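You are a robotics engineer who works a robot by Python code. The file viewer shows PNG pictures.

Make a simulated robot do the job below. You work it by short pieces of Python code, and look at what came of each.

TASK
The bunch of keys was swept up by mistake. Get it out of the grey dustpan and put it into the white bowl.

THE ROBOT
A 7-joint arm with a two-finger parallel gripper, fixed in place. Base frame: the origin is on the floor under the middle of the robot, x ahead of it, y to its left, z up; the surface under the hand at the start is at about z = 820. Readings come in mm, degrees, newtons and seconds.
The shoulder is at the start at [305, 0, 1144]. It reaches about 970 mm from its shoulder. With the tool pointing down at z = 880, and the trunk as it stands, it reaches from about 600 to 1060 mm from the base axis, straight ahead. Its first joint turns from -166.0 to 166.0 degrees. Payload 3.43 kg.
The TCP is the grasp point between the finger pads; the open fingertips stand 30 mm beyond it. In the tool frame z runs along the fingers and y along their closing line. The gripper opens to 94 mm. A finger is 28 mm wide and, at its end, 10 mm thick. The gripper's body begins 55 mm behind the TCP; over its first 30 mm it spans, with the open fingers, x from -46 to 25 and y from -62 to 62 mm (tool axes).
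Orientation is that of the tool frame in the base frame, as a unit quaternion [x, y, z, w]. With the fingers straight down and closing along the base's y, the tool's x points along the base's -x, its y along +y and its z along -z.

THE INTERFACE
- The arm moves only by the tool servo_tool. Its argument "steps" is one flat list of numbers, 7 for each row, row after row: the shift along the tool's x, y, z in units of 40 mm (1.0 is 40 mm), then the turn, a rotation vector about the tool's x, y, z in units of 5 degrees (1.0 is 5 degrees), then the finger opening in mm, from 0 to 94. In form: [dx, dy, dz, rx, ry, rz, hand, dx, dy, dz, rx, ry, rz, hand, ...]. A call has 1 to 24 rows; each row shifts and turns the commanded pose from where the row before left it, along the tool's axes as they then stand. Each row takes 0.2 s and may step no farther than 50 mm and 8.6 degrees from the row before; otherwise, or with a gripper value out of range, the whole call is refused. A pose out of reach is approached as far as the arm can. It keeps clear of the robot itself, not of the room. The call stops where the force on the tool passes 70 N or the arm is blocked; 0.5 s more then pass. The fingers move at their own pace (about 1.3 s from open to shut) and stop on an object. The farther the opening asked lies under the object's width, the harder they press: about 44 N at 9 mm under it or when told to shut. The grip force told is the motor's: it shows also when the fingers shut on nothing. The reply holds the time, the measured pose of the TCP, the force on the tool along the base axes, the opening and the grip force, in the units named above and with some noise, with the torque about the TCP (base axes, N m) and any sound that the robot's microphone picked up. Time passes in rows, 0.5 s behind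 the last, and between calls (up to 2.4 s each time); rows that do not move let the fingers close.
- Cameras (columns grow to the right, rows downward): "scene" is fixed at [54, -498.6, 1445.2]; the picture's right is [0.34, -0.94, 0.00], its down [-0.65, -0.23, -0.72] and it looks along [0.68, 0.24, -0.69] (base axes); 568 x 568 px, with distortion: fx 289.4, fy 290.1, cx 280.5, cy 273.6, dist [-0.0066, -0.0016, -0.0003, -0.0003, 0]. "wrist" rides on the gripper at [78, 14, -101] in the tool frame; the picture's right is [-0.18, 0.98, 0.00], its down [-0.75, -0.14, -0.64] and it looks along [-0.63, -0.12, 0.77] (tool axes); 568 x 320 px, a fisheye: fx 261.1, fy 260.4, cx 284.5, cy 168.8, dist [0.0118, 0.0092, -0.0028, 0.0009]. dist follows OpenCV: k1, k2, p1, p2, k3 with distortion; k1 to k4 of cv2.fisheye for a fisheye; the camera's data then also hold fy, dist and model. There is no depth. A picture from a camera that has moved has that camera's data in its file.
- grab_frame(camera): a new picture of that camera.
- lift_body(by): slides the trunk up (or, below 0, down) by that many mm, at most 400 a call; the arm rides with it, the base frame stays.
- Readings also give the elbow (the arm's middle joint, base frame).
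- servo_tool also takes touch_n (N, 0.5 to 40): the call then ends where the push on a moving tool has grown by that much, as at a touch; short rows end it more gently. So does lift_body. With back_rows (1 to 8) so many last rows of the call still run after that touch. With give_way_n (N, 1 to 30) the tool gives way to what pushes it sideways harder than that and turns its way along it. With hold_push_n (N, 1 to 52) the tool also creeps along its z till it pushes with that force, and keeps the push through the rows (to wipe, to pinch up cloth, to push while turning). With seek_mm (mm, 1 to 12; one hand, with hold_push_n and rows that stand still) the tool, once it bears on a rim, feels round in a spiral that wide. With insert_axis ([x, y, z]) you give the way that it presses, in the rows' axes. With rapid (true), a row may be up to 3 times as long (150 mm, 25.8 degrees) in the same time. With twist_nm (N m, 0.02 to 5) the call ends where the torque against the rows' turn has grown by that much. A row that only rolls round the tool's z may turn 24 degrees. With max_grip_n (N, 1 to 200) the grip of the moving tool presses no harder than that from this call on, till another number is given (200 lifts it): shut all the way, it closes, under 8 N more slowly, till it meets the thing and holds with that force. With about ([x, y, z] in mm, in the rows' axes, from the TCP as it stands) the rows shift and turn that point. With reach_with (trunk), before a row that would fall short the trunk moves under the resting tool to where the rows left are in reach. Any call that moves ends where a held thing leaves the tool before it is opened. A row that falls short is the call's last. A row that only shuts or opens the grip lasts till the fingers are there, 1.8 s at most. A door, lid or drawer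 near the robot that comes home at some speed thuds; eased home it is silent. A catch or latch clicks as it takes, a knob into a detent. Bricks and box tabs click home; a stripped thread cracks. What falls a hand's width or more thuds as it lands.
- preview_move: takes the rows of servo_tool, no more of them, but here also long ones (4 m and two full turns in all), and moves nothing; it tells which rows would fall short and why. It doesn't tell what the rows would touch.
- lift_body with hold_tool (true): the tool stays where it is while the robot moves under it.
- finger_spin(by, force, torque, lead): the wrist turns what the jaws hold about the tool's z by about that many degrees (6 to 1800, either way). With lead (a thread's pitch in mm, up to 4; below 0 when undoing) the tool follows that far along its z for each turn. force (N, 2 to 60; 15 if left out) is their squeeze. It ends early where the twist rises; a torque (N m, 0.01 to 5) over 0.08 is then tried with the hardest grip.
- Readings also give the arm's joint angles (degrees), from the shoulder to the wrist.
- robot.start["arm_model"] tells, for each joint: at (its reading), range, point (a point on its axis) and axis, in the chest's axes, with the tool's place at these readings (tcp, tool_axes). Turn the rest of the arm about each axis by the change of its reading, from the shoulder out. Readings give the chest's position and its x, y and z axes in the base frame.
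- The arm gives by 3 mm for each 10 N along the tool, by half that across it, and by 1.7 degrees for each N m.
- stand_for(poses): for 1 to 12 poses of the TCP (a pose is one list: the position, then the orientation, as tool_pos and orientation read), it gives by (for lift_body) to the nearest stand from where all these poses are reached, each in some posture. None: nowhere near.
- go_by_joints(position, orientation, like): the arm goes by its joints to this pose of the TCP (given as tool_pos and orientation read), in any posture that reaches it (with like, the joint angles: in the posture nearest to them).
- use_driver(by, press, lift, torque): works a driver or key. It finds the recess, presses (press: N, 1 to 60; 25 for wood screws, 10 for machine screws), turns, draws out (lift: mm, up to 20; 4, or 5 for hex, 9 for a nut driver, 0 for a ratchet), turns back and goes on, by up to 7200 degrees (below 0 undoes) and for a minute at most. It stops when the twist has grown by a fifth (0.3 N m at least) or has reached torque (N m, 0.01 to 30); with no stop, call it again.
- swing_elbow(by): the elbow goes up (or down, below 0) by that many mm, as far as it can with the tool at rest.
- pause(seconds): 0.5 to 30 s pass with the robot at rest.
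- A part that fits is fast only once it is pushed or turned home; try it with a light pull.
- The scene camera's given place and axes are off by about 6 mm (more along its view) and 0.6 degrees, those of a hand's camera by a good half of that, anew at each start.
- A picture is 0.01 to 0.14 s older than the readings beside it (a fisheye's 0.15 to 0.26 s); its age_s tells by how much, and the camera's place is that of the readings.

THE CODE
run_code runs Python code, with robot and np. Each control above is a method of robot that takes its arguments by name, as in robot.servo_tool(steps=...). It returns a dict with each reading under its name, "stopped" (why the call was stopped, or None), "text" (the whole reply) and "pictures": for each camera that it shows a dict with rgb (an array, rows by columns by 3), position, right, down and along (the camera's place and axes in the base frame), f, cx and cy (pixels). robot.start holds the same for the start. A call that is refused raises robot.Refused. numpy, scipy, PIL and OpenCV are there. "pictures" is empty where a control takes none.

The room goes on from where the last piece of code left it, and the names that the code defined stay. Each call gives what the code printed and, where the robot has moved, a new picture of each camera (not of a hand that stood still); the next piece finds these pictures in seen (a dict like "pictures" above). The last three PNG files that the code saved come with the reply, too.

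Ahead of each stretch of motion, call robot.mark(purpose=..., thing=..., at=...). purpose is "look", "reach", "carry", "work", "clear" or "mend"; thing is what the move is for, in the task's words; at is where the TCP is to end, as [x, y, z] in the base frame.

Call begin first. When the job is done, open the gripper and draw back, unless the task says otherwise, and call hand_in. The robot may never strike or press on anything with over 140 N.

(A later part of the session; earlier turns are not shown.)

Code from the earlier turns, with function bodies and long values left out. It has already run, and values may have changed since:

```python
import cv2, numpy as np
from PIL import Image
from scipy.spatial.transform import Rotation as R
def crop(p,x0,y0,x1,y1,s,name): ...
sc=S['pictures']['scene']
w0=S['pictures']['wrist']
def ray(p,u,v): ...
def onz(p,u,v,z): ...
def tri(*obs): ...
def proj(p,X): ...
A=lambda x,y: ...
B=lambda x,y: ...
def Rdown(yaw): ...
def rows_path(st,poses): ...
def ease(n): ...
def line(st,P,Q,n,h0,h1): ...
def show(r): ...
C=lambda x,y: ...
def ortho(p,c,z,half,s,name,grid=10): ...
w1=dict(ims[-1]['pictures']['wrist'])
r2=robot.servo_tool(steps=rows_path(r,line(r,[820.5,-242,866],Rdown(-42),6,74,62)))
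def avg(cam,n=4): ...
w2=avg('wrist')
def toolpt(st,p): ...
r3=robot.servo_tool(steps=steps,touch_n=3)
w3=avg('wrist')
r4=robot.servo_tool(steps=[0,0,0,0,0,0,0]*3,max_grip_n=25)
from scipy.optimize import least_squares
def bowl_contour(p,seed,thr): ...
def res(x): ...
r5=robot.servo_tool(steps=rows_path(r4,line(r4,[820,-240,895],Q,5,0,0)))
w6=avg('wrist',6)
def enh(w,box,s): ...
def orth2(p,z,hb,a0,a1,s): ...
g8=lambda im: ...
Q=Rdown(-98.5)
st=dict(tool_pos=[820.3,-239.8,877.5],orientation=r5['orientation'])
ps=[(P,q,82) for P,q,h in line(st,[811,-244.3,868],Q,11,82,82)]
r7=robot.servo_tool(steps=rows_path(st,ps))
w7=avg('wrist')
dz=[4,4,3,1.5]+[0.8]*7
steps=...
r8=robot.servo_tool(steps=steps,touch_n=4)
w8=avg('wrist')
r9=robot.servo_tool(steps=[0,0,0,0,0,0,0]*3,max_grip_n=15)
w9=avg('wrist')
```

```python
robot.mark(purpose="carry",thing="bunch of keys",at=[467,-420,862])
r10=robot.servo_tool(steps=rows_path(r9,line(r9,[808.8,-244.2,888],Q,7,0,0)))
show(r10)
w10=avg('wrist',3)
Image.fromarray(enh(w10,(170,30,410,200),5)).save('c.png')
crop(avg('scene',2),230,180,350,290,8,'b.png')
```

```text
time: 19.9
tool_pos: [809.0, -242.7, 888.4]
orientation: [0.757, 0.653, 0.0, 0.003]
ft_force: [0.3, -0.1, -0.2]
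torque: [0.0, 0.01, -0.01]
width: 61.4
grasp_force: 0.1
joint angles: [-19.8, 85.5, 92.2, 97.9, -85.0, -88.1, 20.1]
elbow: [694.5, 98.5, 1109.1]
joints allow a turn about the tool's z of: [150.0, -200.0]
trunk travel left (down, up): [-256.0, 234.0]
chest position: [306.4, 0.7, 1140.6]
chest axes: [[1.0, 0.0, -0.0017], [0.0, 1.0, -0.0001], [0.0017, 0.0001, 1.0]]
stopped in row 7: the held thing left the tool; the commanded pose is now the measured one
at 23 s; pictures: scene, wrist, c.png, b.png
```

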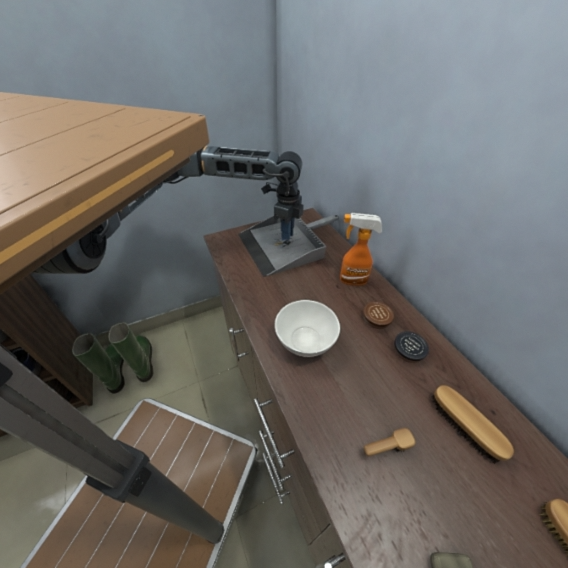

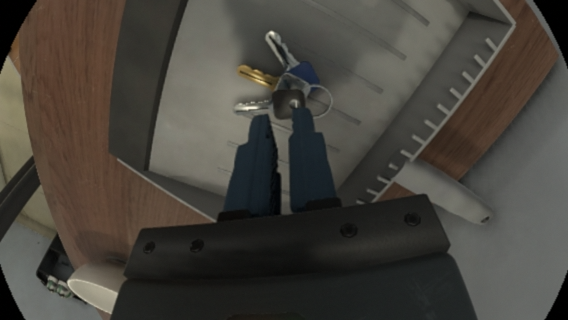

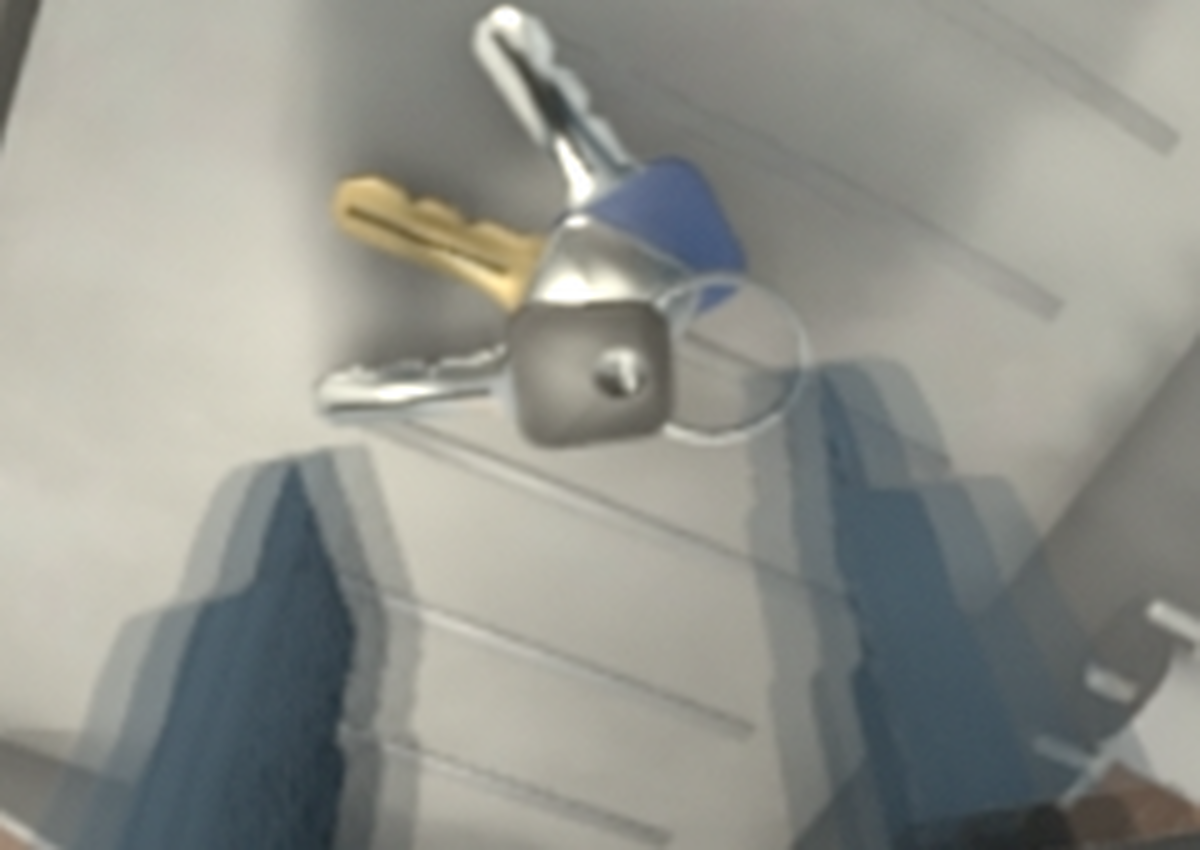

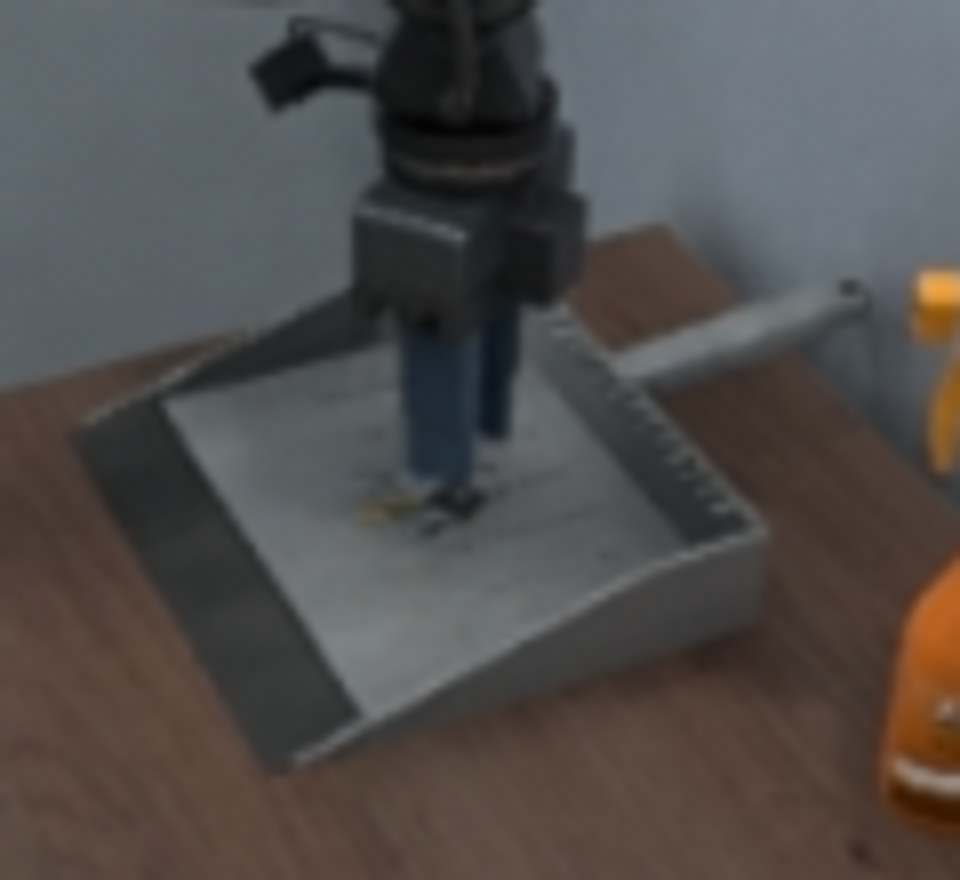

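```python
_=avg('wrist',3); w11=avg('wrist',8); print(w11['position'],w11['right'],w11['down'],w11['along'])
o=[ortho(w,(810,-235),828,50,6,None) for w in (w7,w8,w9,w11)]
Image.fromarray(np.vstack([np.hstack(o[:2]),np.hstack(o[2:])])).save('a.png')
Image.fromarray(enh(w11,(200,20,370,220),5)).save('c.png')
Image.fromarray(np.hstack([enh(dict(rgb=w7['rgb']*1.8),(135,110,245,235),6),enh(dict(rgb=w7['rgb']*1.8),(340,85,450,210),6)])).save('b.png')
```

```text
[ 833.4 -168.8  989.3] [ 0.9448 -0.3275  0.0019] [-0.2522 -0.724   0.6421] [-0.209  -0.6072 -0.7666]
at 24 s; pictures: a.png, c.png, b.png
```

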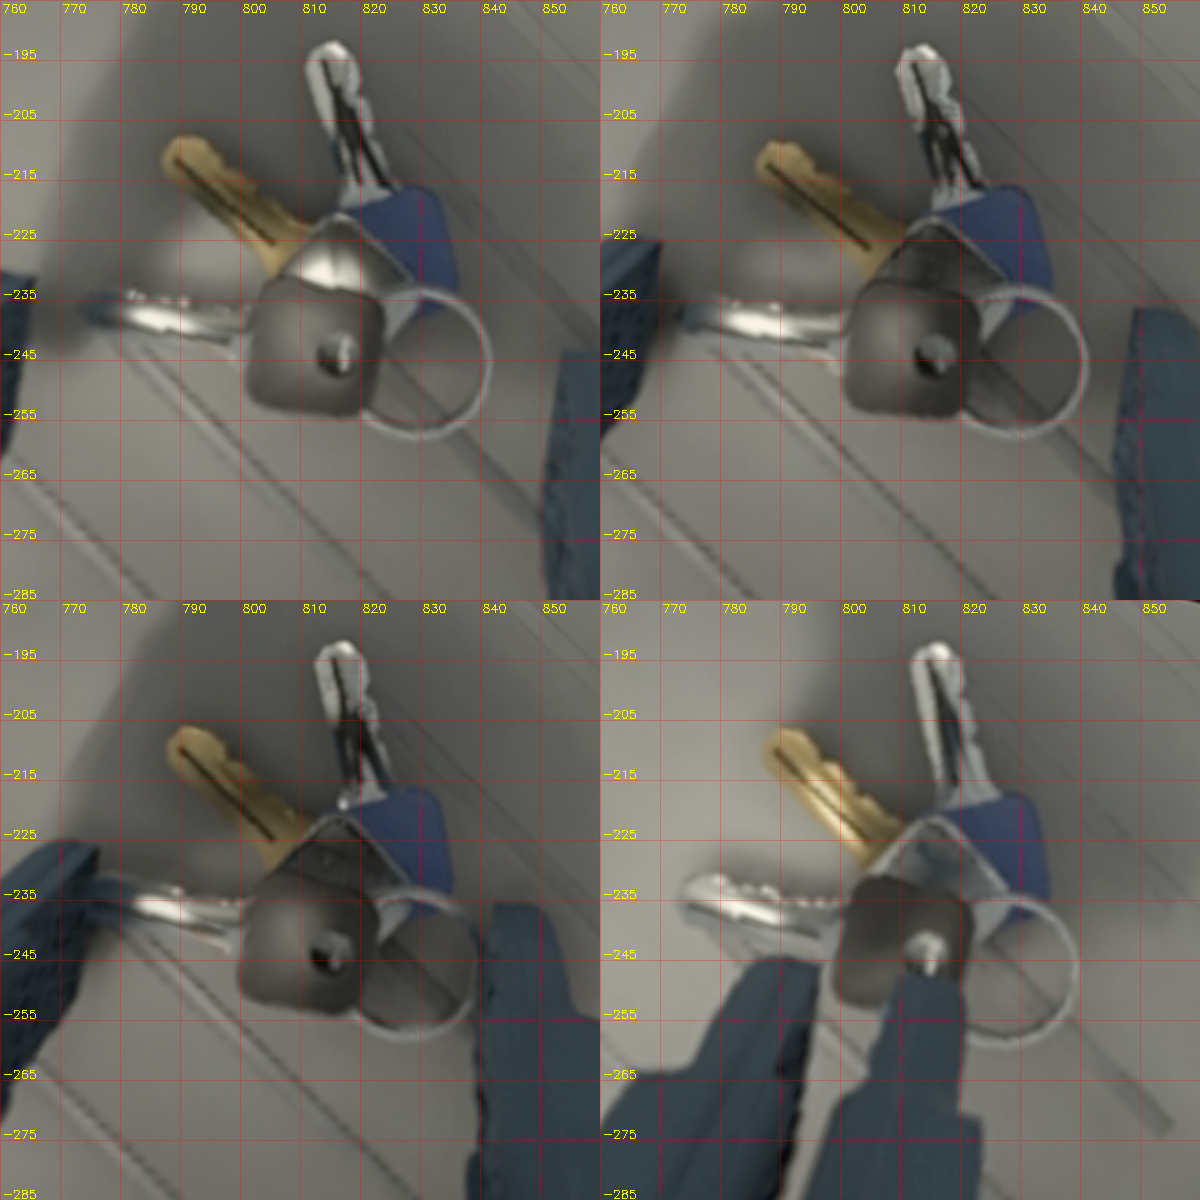

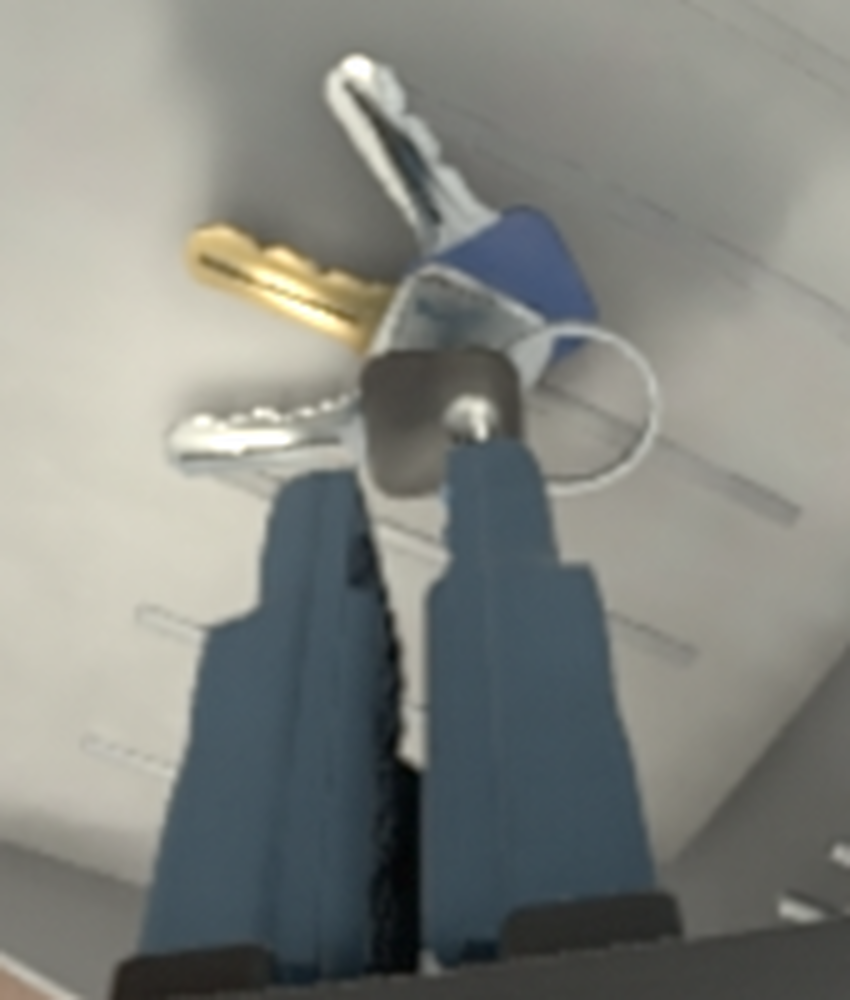

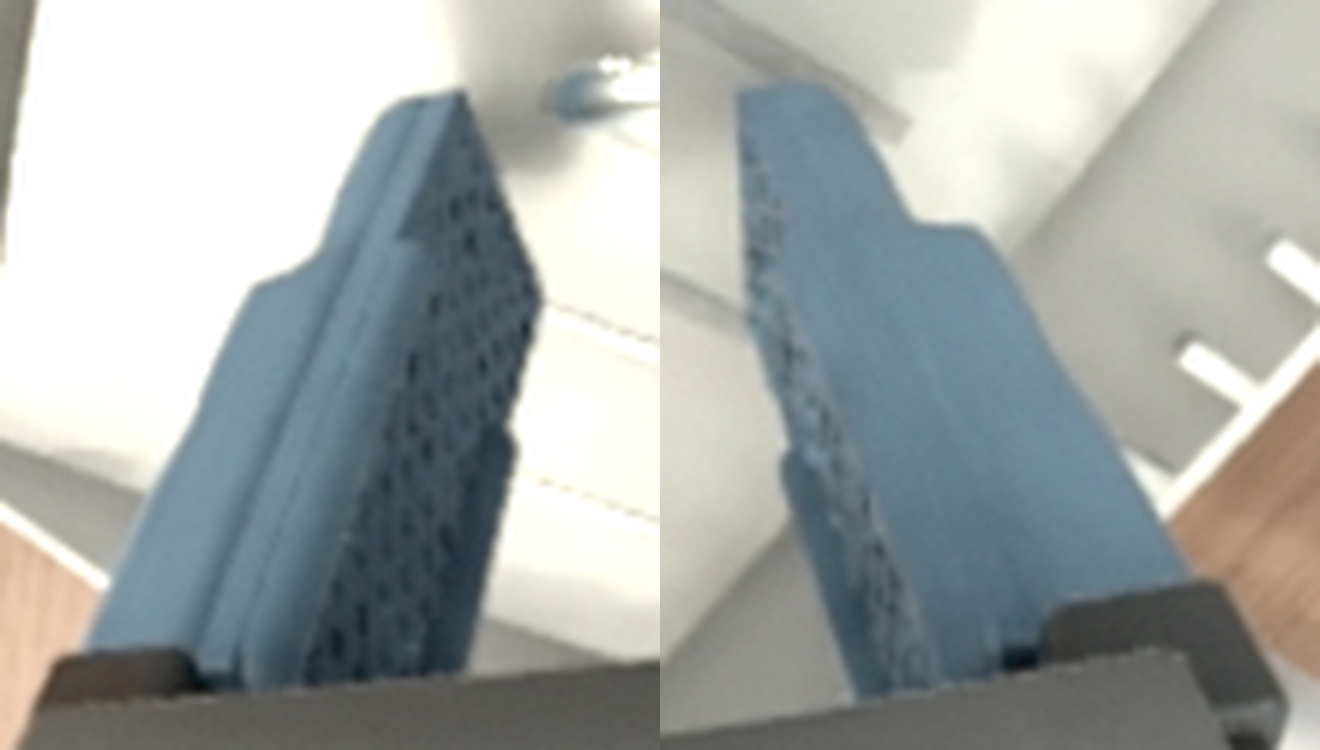

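```python
def fz(w,box,s,gain=None):
    x0,y0,x1,y1=box
    a=np.asarray(w['rgb'],float)[y0:y1,x0:x1]
    a=np.clip(255*(a/gain)**1.0,0,255).astype(np.uint8)
    return cv2.resize(a,None,fx=s,fy=s,interpolation=cv2.INTER_LANCZOS4)
Image.fromarray(fz(w11,(225,95,345,225),8,80)).save('a.png')
Image.fromarray(np.hstack([fz(w7,(160,115,235,225),8,70),fz(w7,(345,90,420,200),8,70)])).save('b.png')
Image.fromarray(np.hstack([fz(w2,(175,115,250,225),8,70),fz(w2,(325,90,400,200),8,70)])).save('c.png')
```

```text
at 24 s; pictures: a.png, b.png, c.png
```

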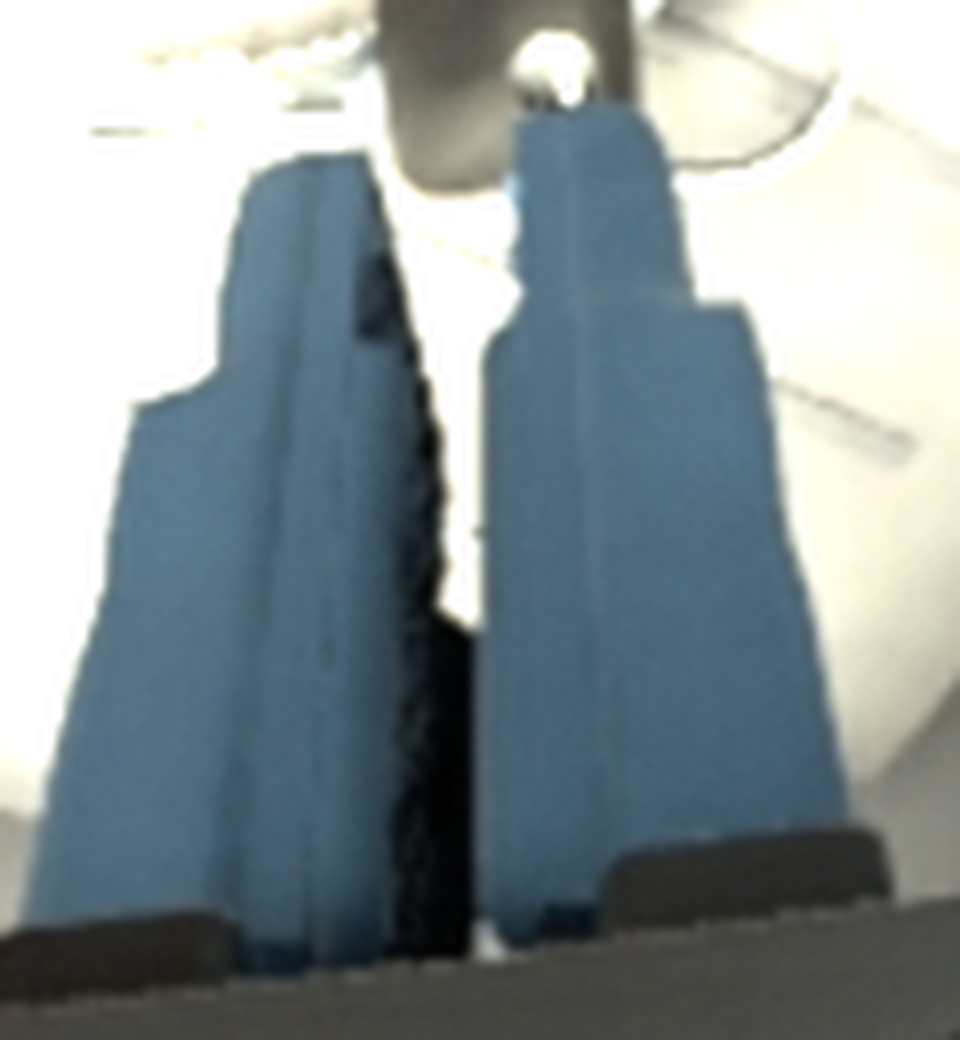

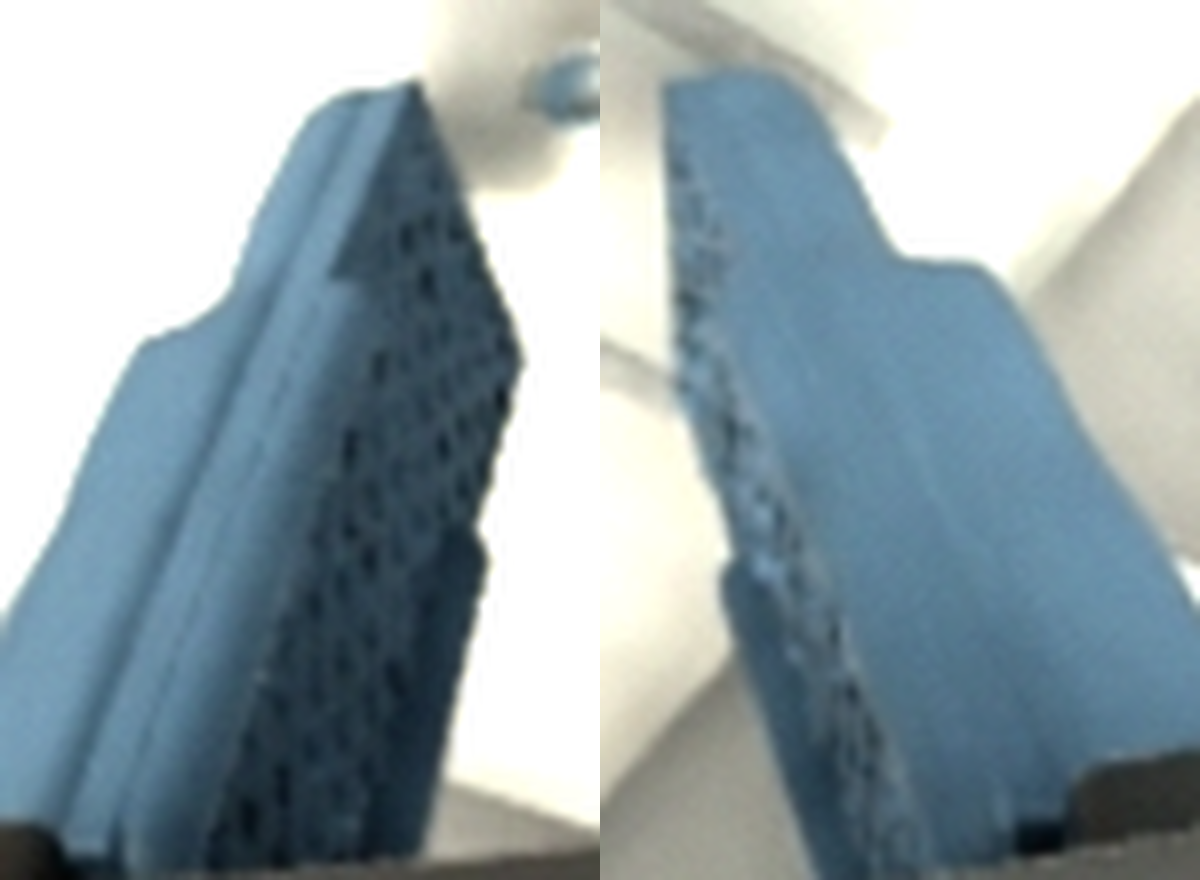

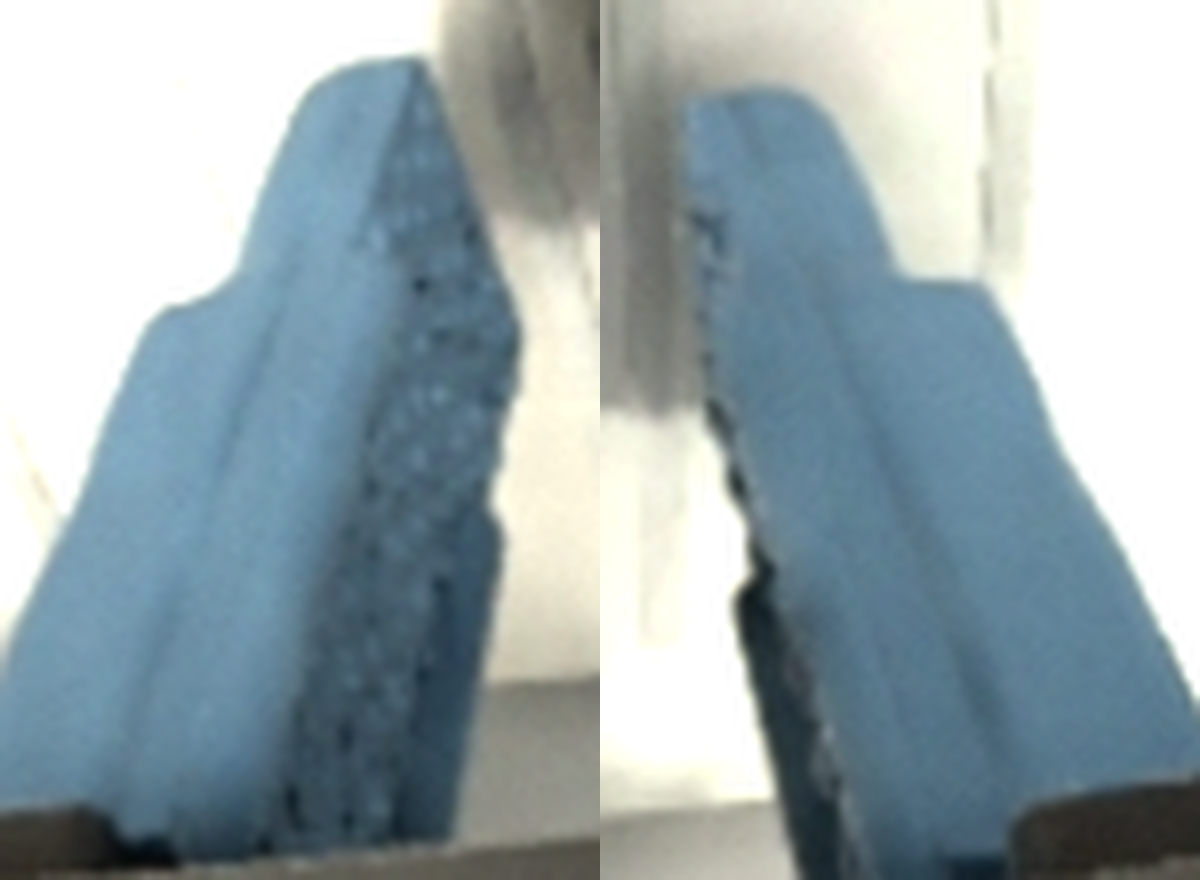

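```python
def to_tool(w,st):
    Rr=R.from_quat(st['orientation']).inv(); d=dict(w)
    d['position']=Rr.apply(np.array(w['position'])-st['tool_pos'])
    for k in('right','down','along'): d[k]=Rr.apply(w[k])
    return d
cam=to_tool(w2,r2); print(cam['position'],to_tool(w7,r7)['position'],to_tool(w9,r9)['position'])
def P(box,x,y,s=8): return (box[0]+x/s-.5,box[1]+y/s-.5)
L7=(160,115);R7=(345-75,90);L2=(175,115);R2=(325-75,90);Z=(225,95)
feats={
 'tip front':[(-1,82.5,P(L7,418,80)),(1,82.5,P(R7,665,85)),(-1,61.9,P(L2,424,58)),(1,61.9,P(R2,683,100)),(-1,None,P(Z,366,155)),(1,None,P(Z,514,120))],
 'tip back':[(-1,82.5,P(L7,523,360)),(1,82.5,P(R7,675,385)),(-1,61.9,P(L2,520,335)),(1,61.9,P(R2,703,410))],
 'notch in':[(-1,82.5,P(L7,330,274)),(-1,61.9,P(L2,354,250)),(-1,None,P(Z,357,338)),(1,None,P(Z,525,305))],
 'ridge front':[(-1,82.5,P(L7,368,292)),(-1,61.9,P(L2,398,270)),(-1,None,P(Z,405,355)),(1,None,P(Z,487,345))],
 'ridge back':[(-1,82.5,P(L7,487,548)),(1,82.5,P(R7,720,578)),(-1,61.9,P(L2,503,530)),(1,61.9,P(R2,735,600))],
 'outer step':[(-1,82.5,P(L7,143,343)),(1,82.5,P(R7,985,265)),(-1,61.9,P(L2,160,312)),(1,61.9,P(R2,988,283)),(-1,None,P(Z,135,406)),(1,None,P(Z,745,305))],
 'outer step in':[(-1,82.5,P(L7,230,295)),(1,82.5,P(R7,900,258)),(-1,61.9,P(L2,238,275)),(1,61.9,P(R2,897,277)),(-1,None,P(Z,219,372)),(1,None,P(Z,694,302))],
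}
names=list(feats)
def res(x):
    c=dict(cam); c['position']=cam['position']+[0,x[0],0]
    Rr=R.from_rotvec([x[2],0,x[3]],degrees=True)
    for k in('right','down','along'): c[k]=Rr.apply(cam[k])
    o=[x[2]/.4*.3,x[3]/.4*.3]
    for i,n in enumerate(names):
        X=x[4+3*i:7+3*i]
        for s,wd,uv in feats[n]:
            wd=x[1] if wd is None else wd
            o+=list(proj(c,[X[0],s*(wd/2+X[1]),X[2]])[0]-uv)
    return np.array(o)
f=least_squares(res,[0,6,0,0]+[10,0,20]*len(names),loss='soft_l1',f_scale=.5)
print(f.x[:4].round(2),f.fun.std())
for i,n in enumerate(names): print(n,f.x[4+3*i:7+3*i].round(1))
for wz in (0,3,6):
    f=least_squares(lambda x:res(np.r_[x[0],wz,x[1:]]),[0,0,0]+[10,0,20]*len(names),loss='soft_l1',f_scale=.5)
    print(wz,f.fun.std(),{n:f.x[3+3*i:6+3*i].round(1).tolist() for i,n in enumerate(names)})
```

```text
[  77.49371769   13.10690478 -101.53020617] [  77.40617454   13.05180072 -101.31882669] [  76.98403146   13.62080886 -100.62023885]
[ 1.26  8.88 -0.51  0.21] 0.4275662383167182
tip front [10.3  0.8 32.4]
tip back [-13.9  -0.2  29. ]
notch in [10.6  0.8  6.7]
ridge front [ 9.3 -1.9  5.5]
ridge back [-13.2  -2.1   5.3]
outer step [10.2 14.4  3.6]
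outer step in [ 7.4 10.9 10.3]
0 0.7661731235775591 {'tip front': [2.4, 5.7, 48.3], 'tip back': [-22.3, 3.1, 41.0], 'notch in': [2.2, 5.9, 20.4], 'ridge front': [0.5, 2.9, 19.4], 'ridge back': [-22.0, 1.3, 15.6], 'outer step': [2.4, 20.7, 15.8], 'outer step in': [-1.7, 17.3, 24.8]}
3 0.6096896406921509 {'tip front': [5.1, 4.0, 42.9], 'tip back': [-19.4, 2.0, 36.8], 'notch in': [5.0, 4.2, 15.7], 'ridge front': [3.4, 1.2, 14.7], 'ridge back': [-18.9, 0.1, 12.1], 'outer step': [5.2, 18.5, 11.5], 'outer step in': [1.5, 15.1, 19.6]}
6 0.483245359385486 {'tip front': [7.8, 2.3, 37.4], 'tip back': [-16.4, 0.8, 32.7], 'notch in': [7.9, 2.5, 11.1], 'ridge front': [6.4, -0.4, 10.0], 'ridge back': [-15.9, -1.1, 8.5], 'outer step': [7.9, 16.3, 7.3], 'outer step in': [4.6, 13.0, 14.6]}
at 24 s; pictures: none, as the robot has not moved
```

```python
def orth3(p,c,z,hx,hy,s):
    nx=int(2*hx*s); ny=int(2*hy*s)
    jj,ii=np.meshgrid(np.arange(nx),np.arange(ny))
    X=np.stack([c[0]-hx+jj/s,c[1]+hy-ii/s,np.full((ny,nx),z)],-1).reshape(-1,3)
    uv=proj(p,X).reshape(ny,nx,2).astype(np.float32)
    return cv2.remap(np.asarray(p['rgb']).astype(np.float32),uv[...,0],uv[...,1],cv2.INTER_CUBIC)
def hp(im,s=14):
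    g=np.log(im.mean(2).clip(1)); return g-cv2.GaussianBlur(g,(0,0),s)
def ana(a,b,k): 
    a=np.clip(128+k*hp(a),0,255);b=np.clip(128+k*hp(b),0,255); return np.stack([a,b,b],-1).astype(np.uint8)
Image.fromarray(ana(orth3(w9,(810,-245),823,130,110,4),orth3(w11,(810,-245),823,130,110,4),700)).save('a.png')
Image.fromarray(ana(orth3(w9,(810,-235),827,55,55,9),orth3(w11,(810,-235),827,55,55,9),450)).save('b.png')
sn=avg('scene',6)
def shift(a,b,box):
    x0,y0,x1,y1=box
    A_=np.asarray(a['rgb'],np.float32).mean(2)[y0:y1,x0:x1];B_=np.asarray(b['rgb'],np.float32).mean(2)[y0:y1,x0:x1]
    M=np.eye(2,3,dtype=np.float32); c,M=cv2.findTransformECC(A_,B_,M,cv2.MOTION_TRANSLATION,(3,100,1e-6),None,3); return M[:,2].round(2).tolist()
for n,q in dict(r3=r3,r4=r4,r5=r5,r7=r7,r8=r8,r9=r9,r10=r10,now=dict(pictures=dict(scene=sn))).items():
    if 'scene' in q['pictures']: print(n,[np.round(shift(sc,q['pictures']['scene'],b),2).tolist() for b in[(254,264,282,284),(232,226,256,246),(314,240,334,266)]])
print(r10['pictures'].keys())
if 'wrist' in r10['pictures']:
    print(r5['pictures']['wrist']['age_s'],r10['pictures']['wrist']['age_s'])
    Image.fromarray(np.vstack([np.hstack([enh(q['pictures']['wrist'],(185,20,385,190),3) for q in qs]) for qs in((r4,r5),(r9,r10))])).save('c.png')
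```

```text
now [[0.89, -0.83], [1.42, -0.04], [1.95, 0.03]]
dict_keys([])
at 24 s; pictures: a.png, b.png
```

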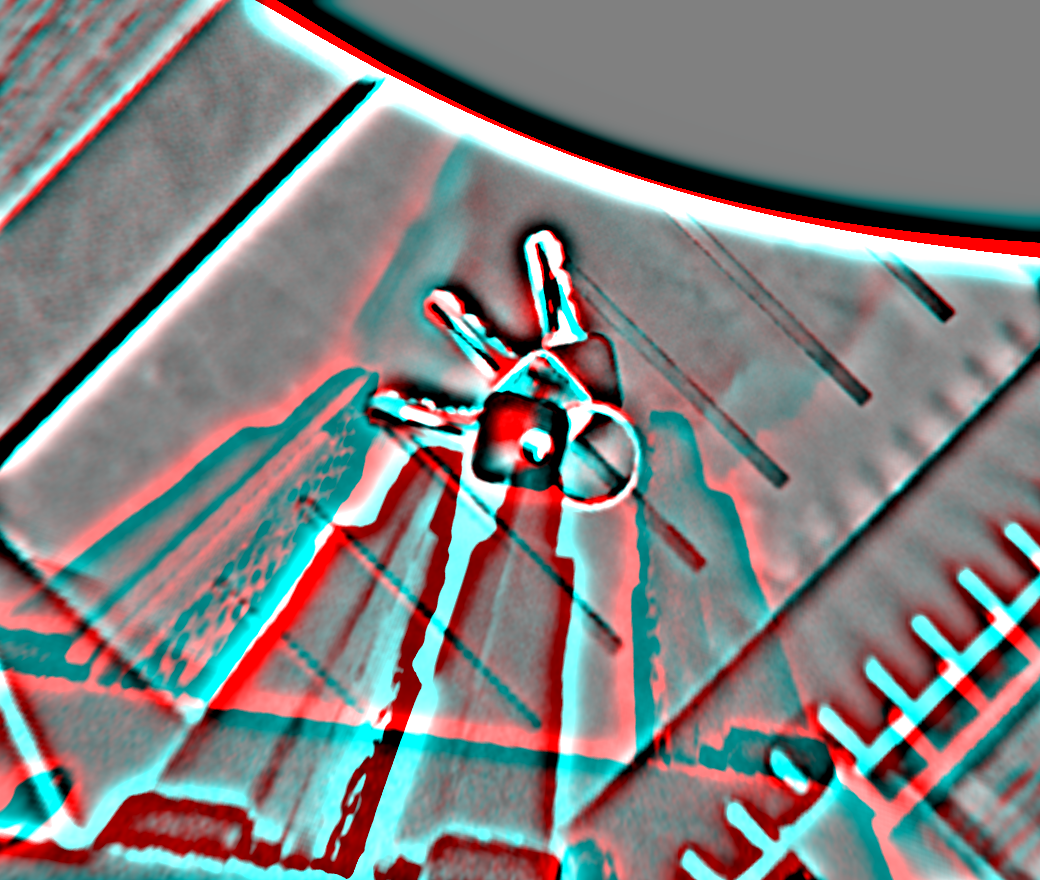

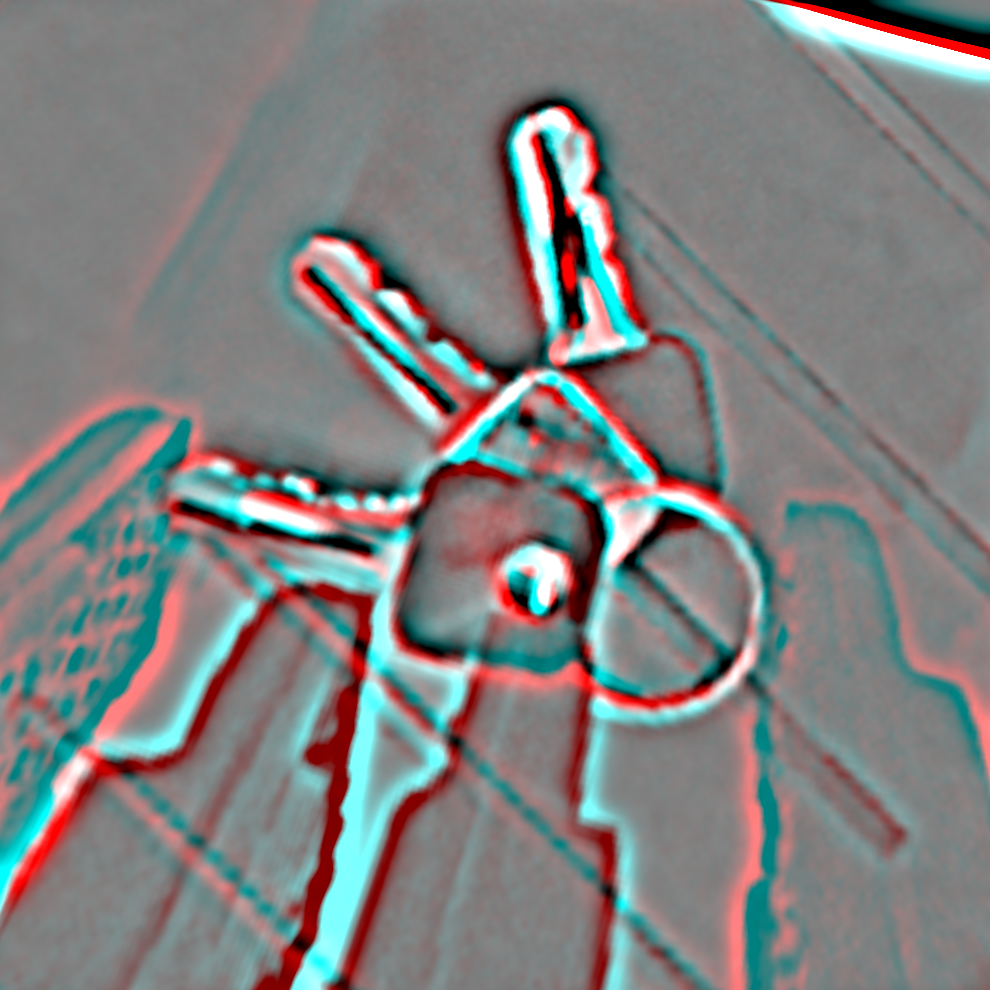

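```python
r11=robot.pause(seconds=0.5); show(r11)
w12=avg('wrist',2)
Image.fromarray(fz(w12,(225,95,345,225),8,80)).save('a.png')
```

```text
time: 24.1
tool_pos: [808.9, -242.5, 888.6]
orientation: [0.758, 0.653, 0.0, 0.001]
ft_force: [0.6, -0.3, 0.1]
mean force: [0.09, -0.01, 0.29]
torque: [-0.01, 0.02, 0.03]
width: 0.0
grasp_force: 34.3
joint angles: [-19.7, 85.4, 92.1, 97.8, -85.0, -88.5, 20.2]
elbow: [693.9, 98.4, 1108.1]
trunk travel left (down, up): [-256.0, 234.0]
chest position: [306.4, 0.7, 1140.6]
chest axes: [[1.0, 0.0, -0.0017], [0.0, 1.0, -0.0001], [0.0017, 0.0001, 1.0]]
at 24 s; pictures: scene, wrist, a.png
```

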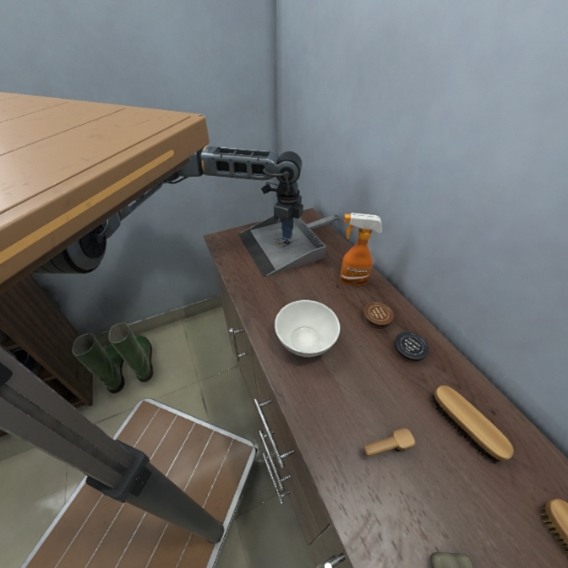

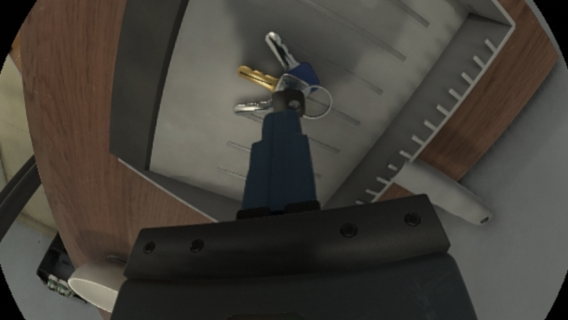

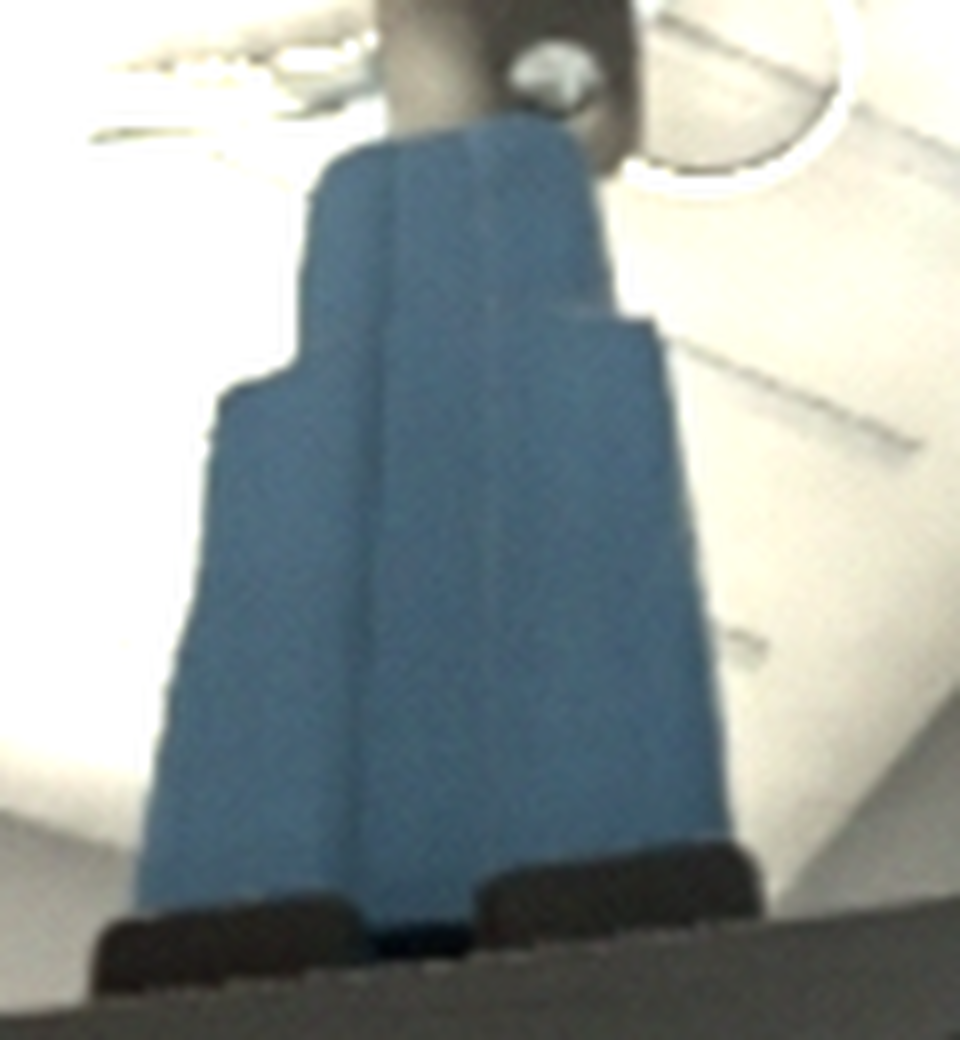

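```python
def reg(wa,wb,c,z,h,s=6):
    a=hp(orth3(wa,c,z,h,h,s),12).astype(np.float32); b=hp(orth3(wb,c,z,h,h,s),12).astype(np.float32)
    M=np.eye(2,3,dtype=np.float32)
    try: cc,M=cv2.findTransformECC(a,b,M,cv2.MOTION_TRANSLATION,(3,200,1e-6),None,7)
    except Exception as e: return None
    d=np.array([M[0,2],-M[1,2]])/s; return d.round(2).tolist(),'across',round(float(d@[.707,-.707]),2),round(cc,2)
for n,c,z,h in [('wood lip',(690,-158),820,11),('wood lip2',(665,-185),820,11),('lip edge',(705,-166),820,5),('floor edge',(735,-196),823,6),('rib3 end',(872,-252),823,8),('rib4 end',(893,-231),823,8),('rib1 end',(828,-291),823,7),
   ('blue corner',(831,-221),826,6),('gold tip',(792,-212),828,7),('blue tip',(817,-197),825,7),('black corner',(803,-248),831,5),('wood back',(985,-270),820,14)]:
    print(n,reg(w9,w11,c,z,h))
Image.fromarray(np.vstack([fz(w,(195,85,375,175),6,130) for w in (w8,w9)])).save('a.png')
Image.fromarray(np.hstack([g8(orth3(w,(810,-232),828,42,45,8)) for w in (w2,w11)])).save('b.png')
```

```text
wood lip None
wood lip2 ([-1.4700000286102295, 0.28999999165534973], 'across', -1.24, 0.92)
lip edge None
floor edge ([-1.2899999618530273, -0.10999999940395355], 'across', -0.83, 0.97)
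rib3 end ([0.49000000953674316, -0.25999999046325684], 'across', 0.53, 0.84)
rib4 end ([0.5199999809265137, 0.05000000074505806], 'across', 0.33, 0.95)
rib1 end None
blue corner None
gold tip None
blue tip ([-0.5400000214576721, -0.25999999046325684], 'across', -0.19, 0.93)
black corner ([-0.9700000286102295, -1.0099999904632568], 'across', 0.03, 0.94)
wood back None
at 24 s; pictures: a.png, b.png
```

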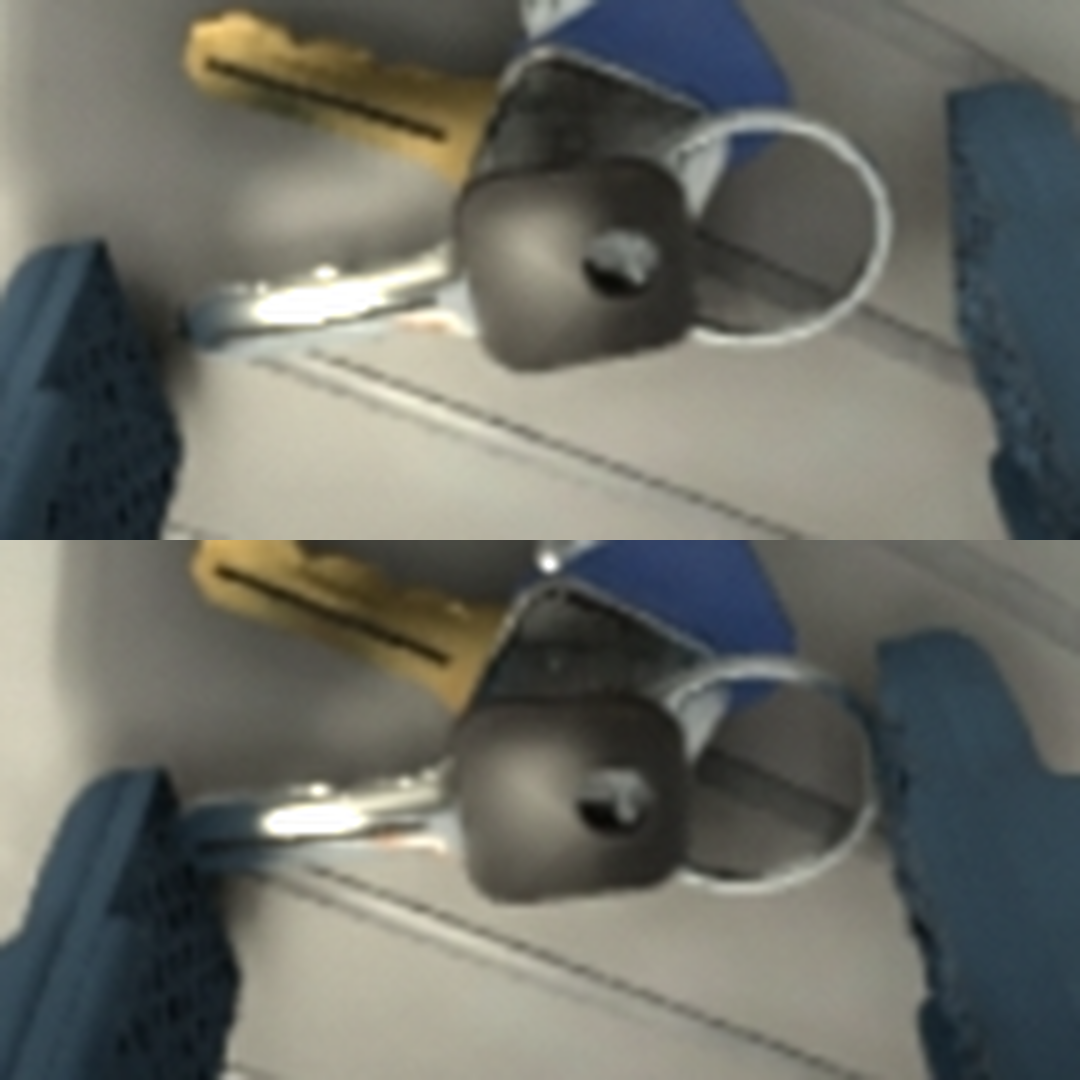

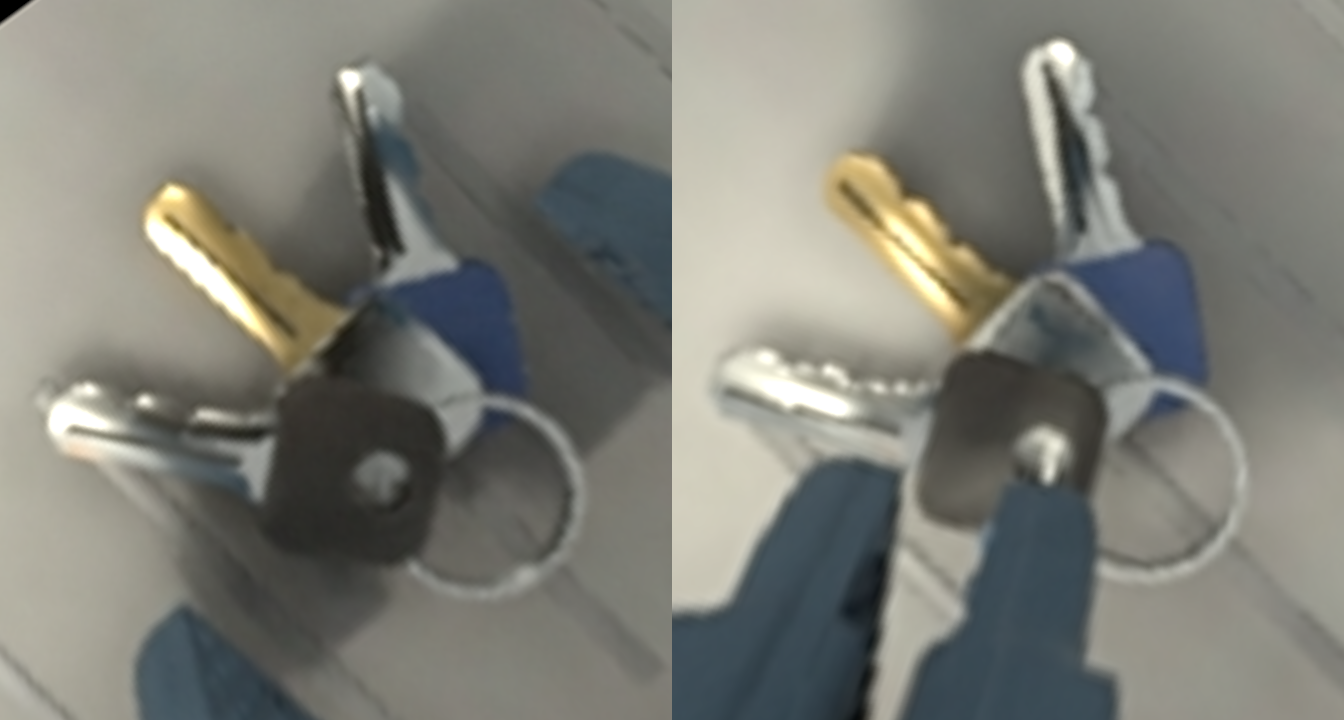

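```python
W=dict(w1=w1,w2=w2,w3=w3,w6=w6,w7=w7,w8=w8,w9=w9,w11=w11)
def hpimg(w,s=2.5):
    im=orth3(w,(820,-240),823,120,120,s); return np.clip(128+900*hp(im,6),0,255).astype(np.uint8)
Image.fromarray(np.vstack([np.hstack([hpimg(W[k]) for k in ks]) for ks in(('w1','w3'),('w6','w7'))])).save('a.png')
Image.fromarray(np.vstack([np.hstack([hpimg(W[k]) for k in ks]) for ks in(('w2','w8'),('w9','w11'))])).save('b.png')
Image.fromarray(np.hstack([fz(w0,(160,115,235,195),8,90),fz(w0,(345,85,420,165),8,90)])).save('c.png')
```

```text
at 24 s; pictures: a.png, b.png, c.png
```

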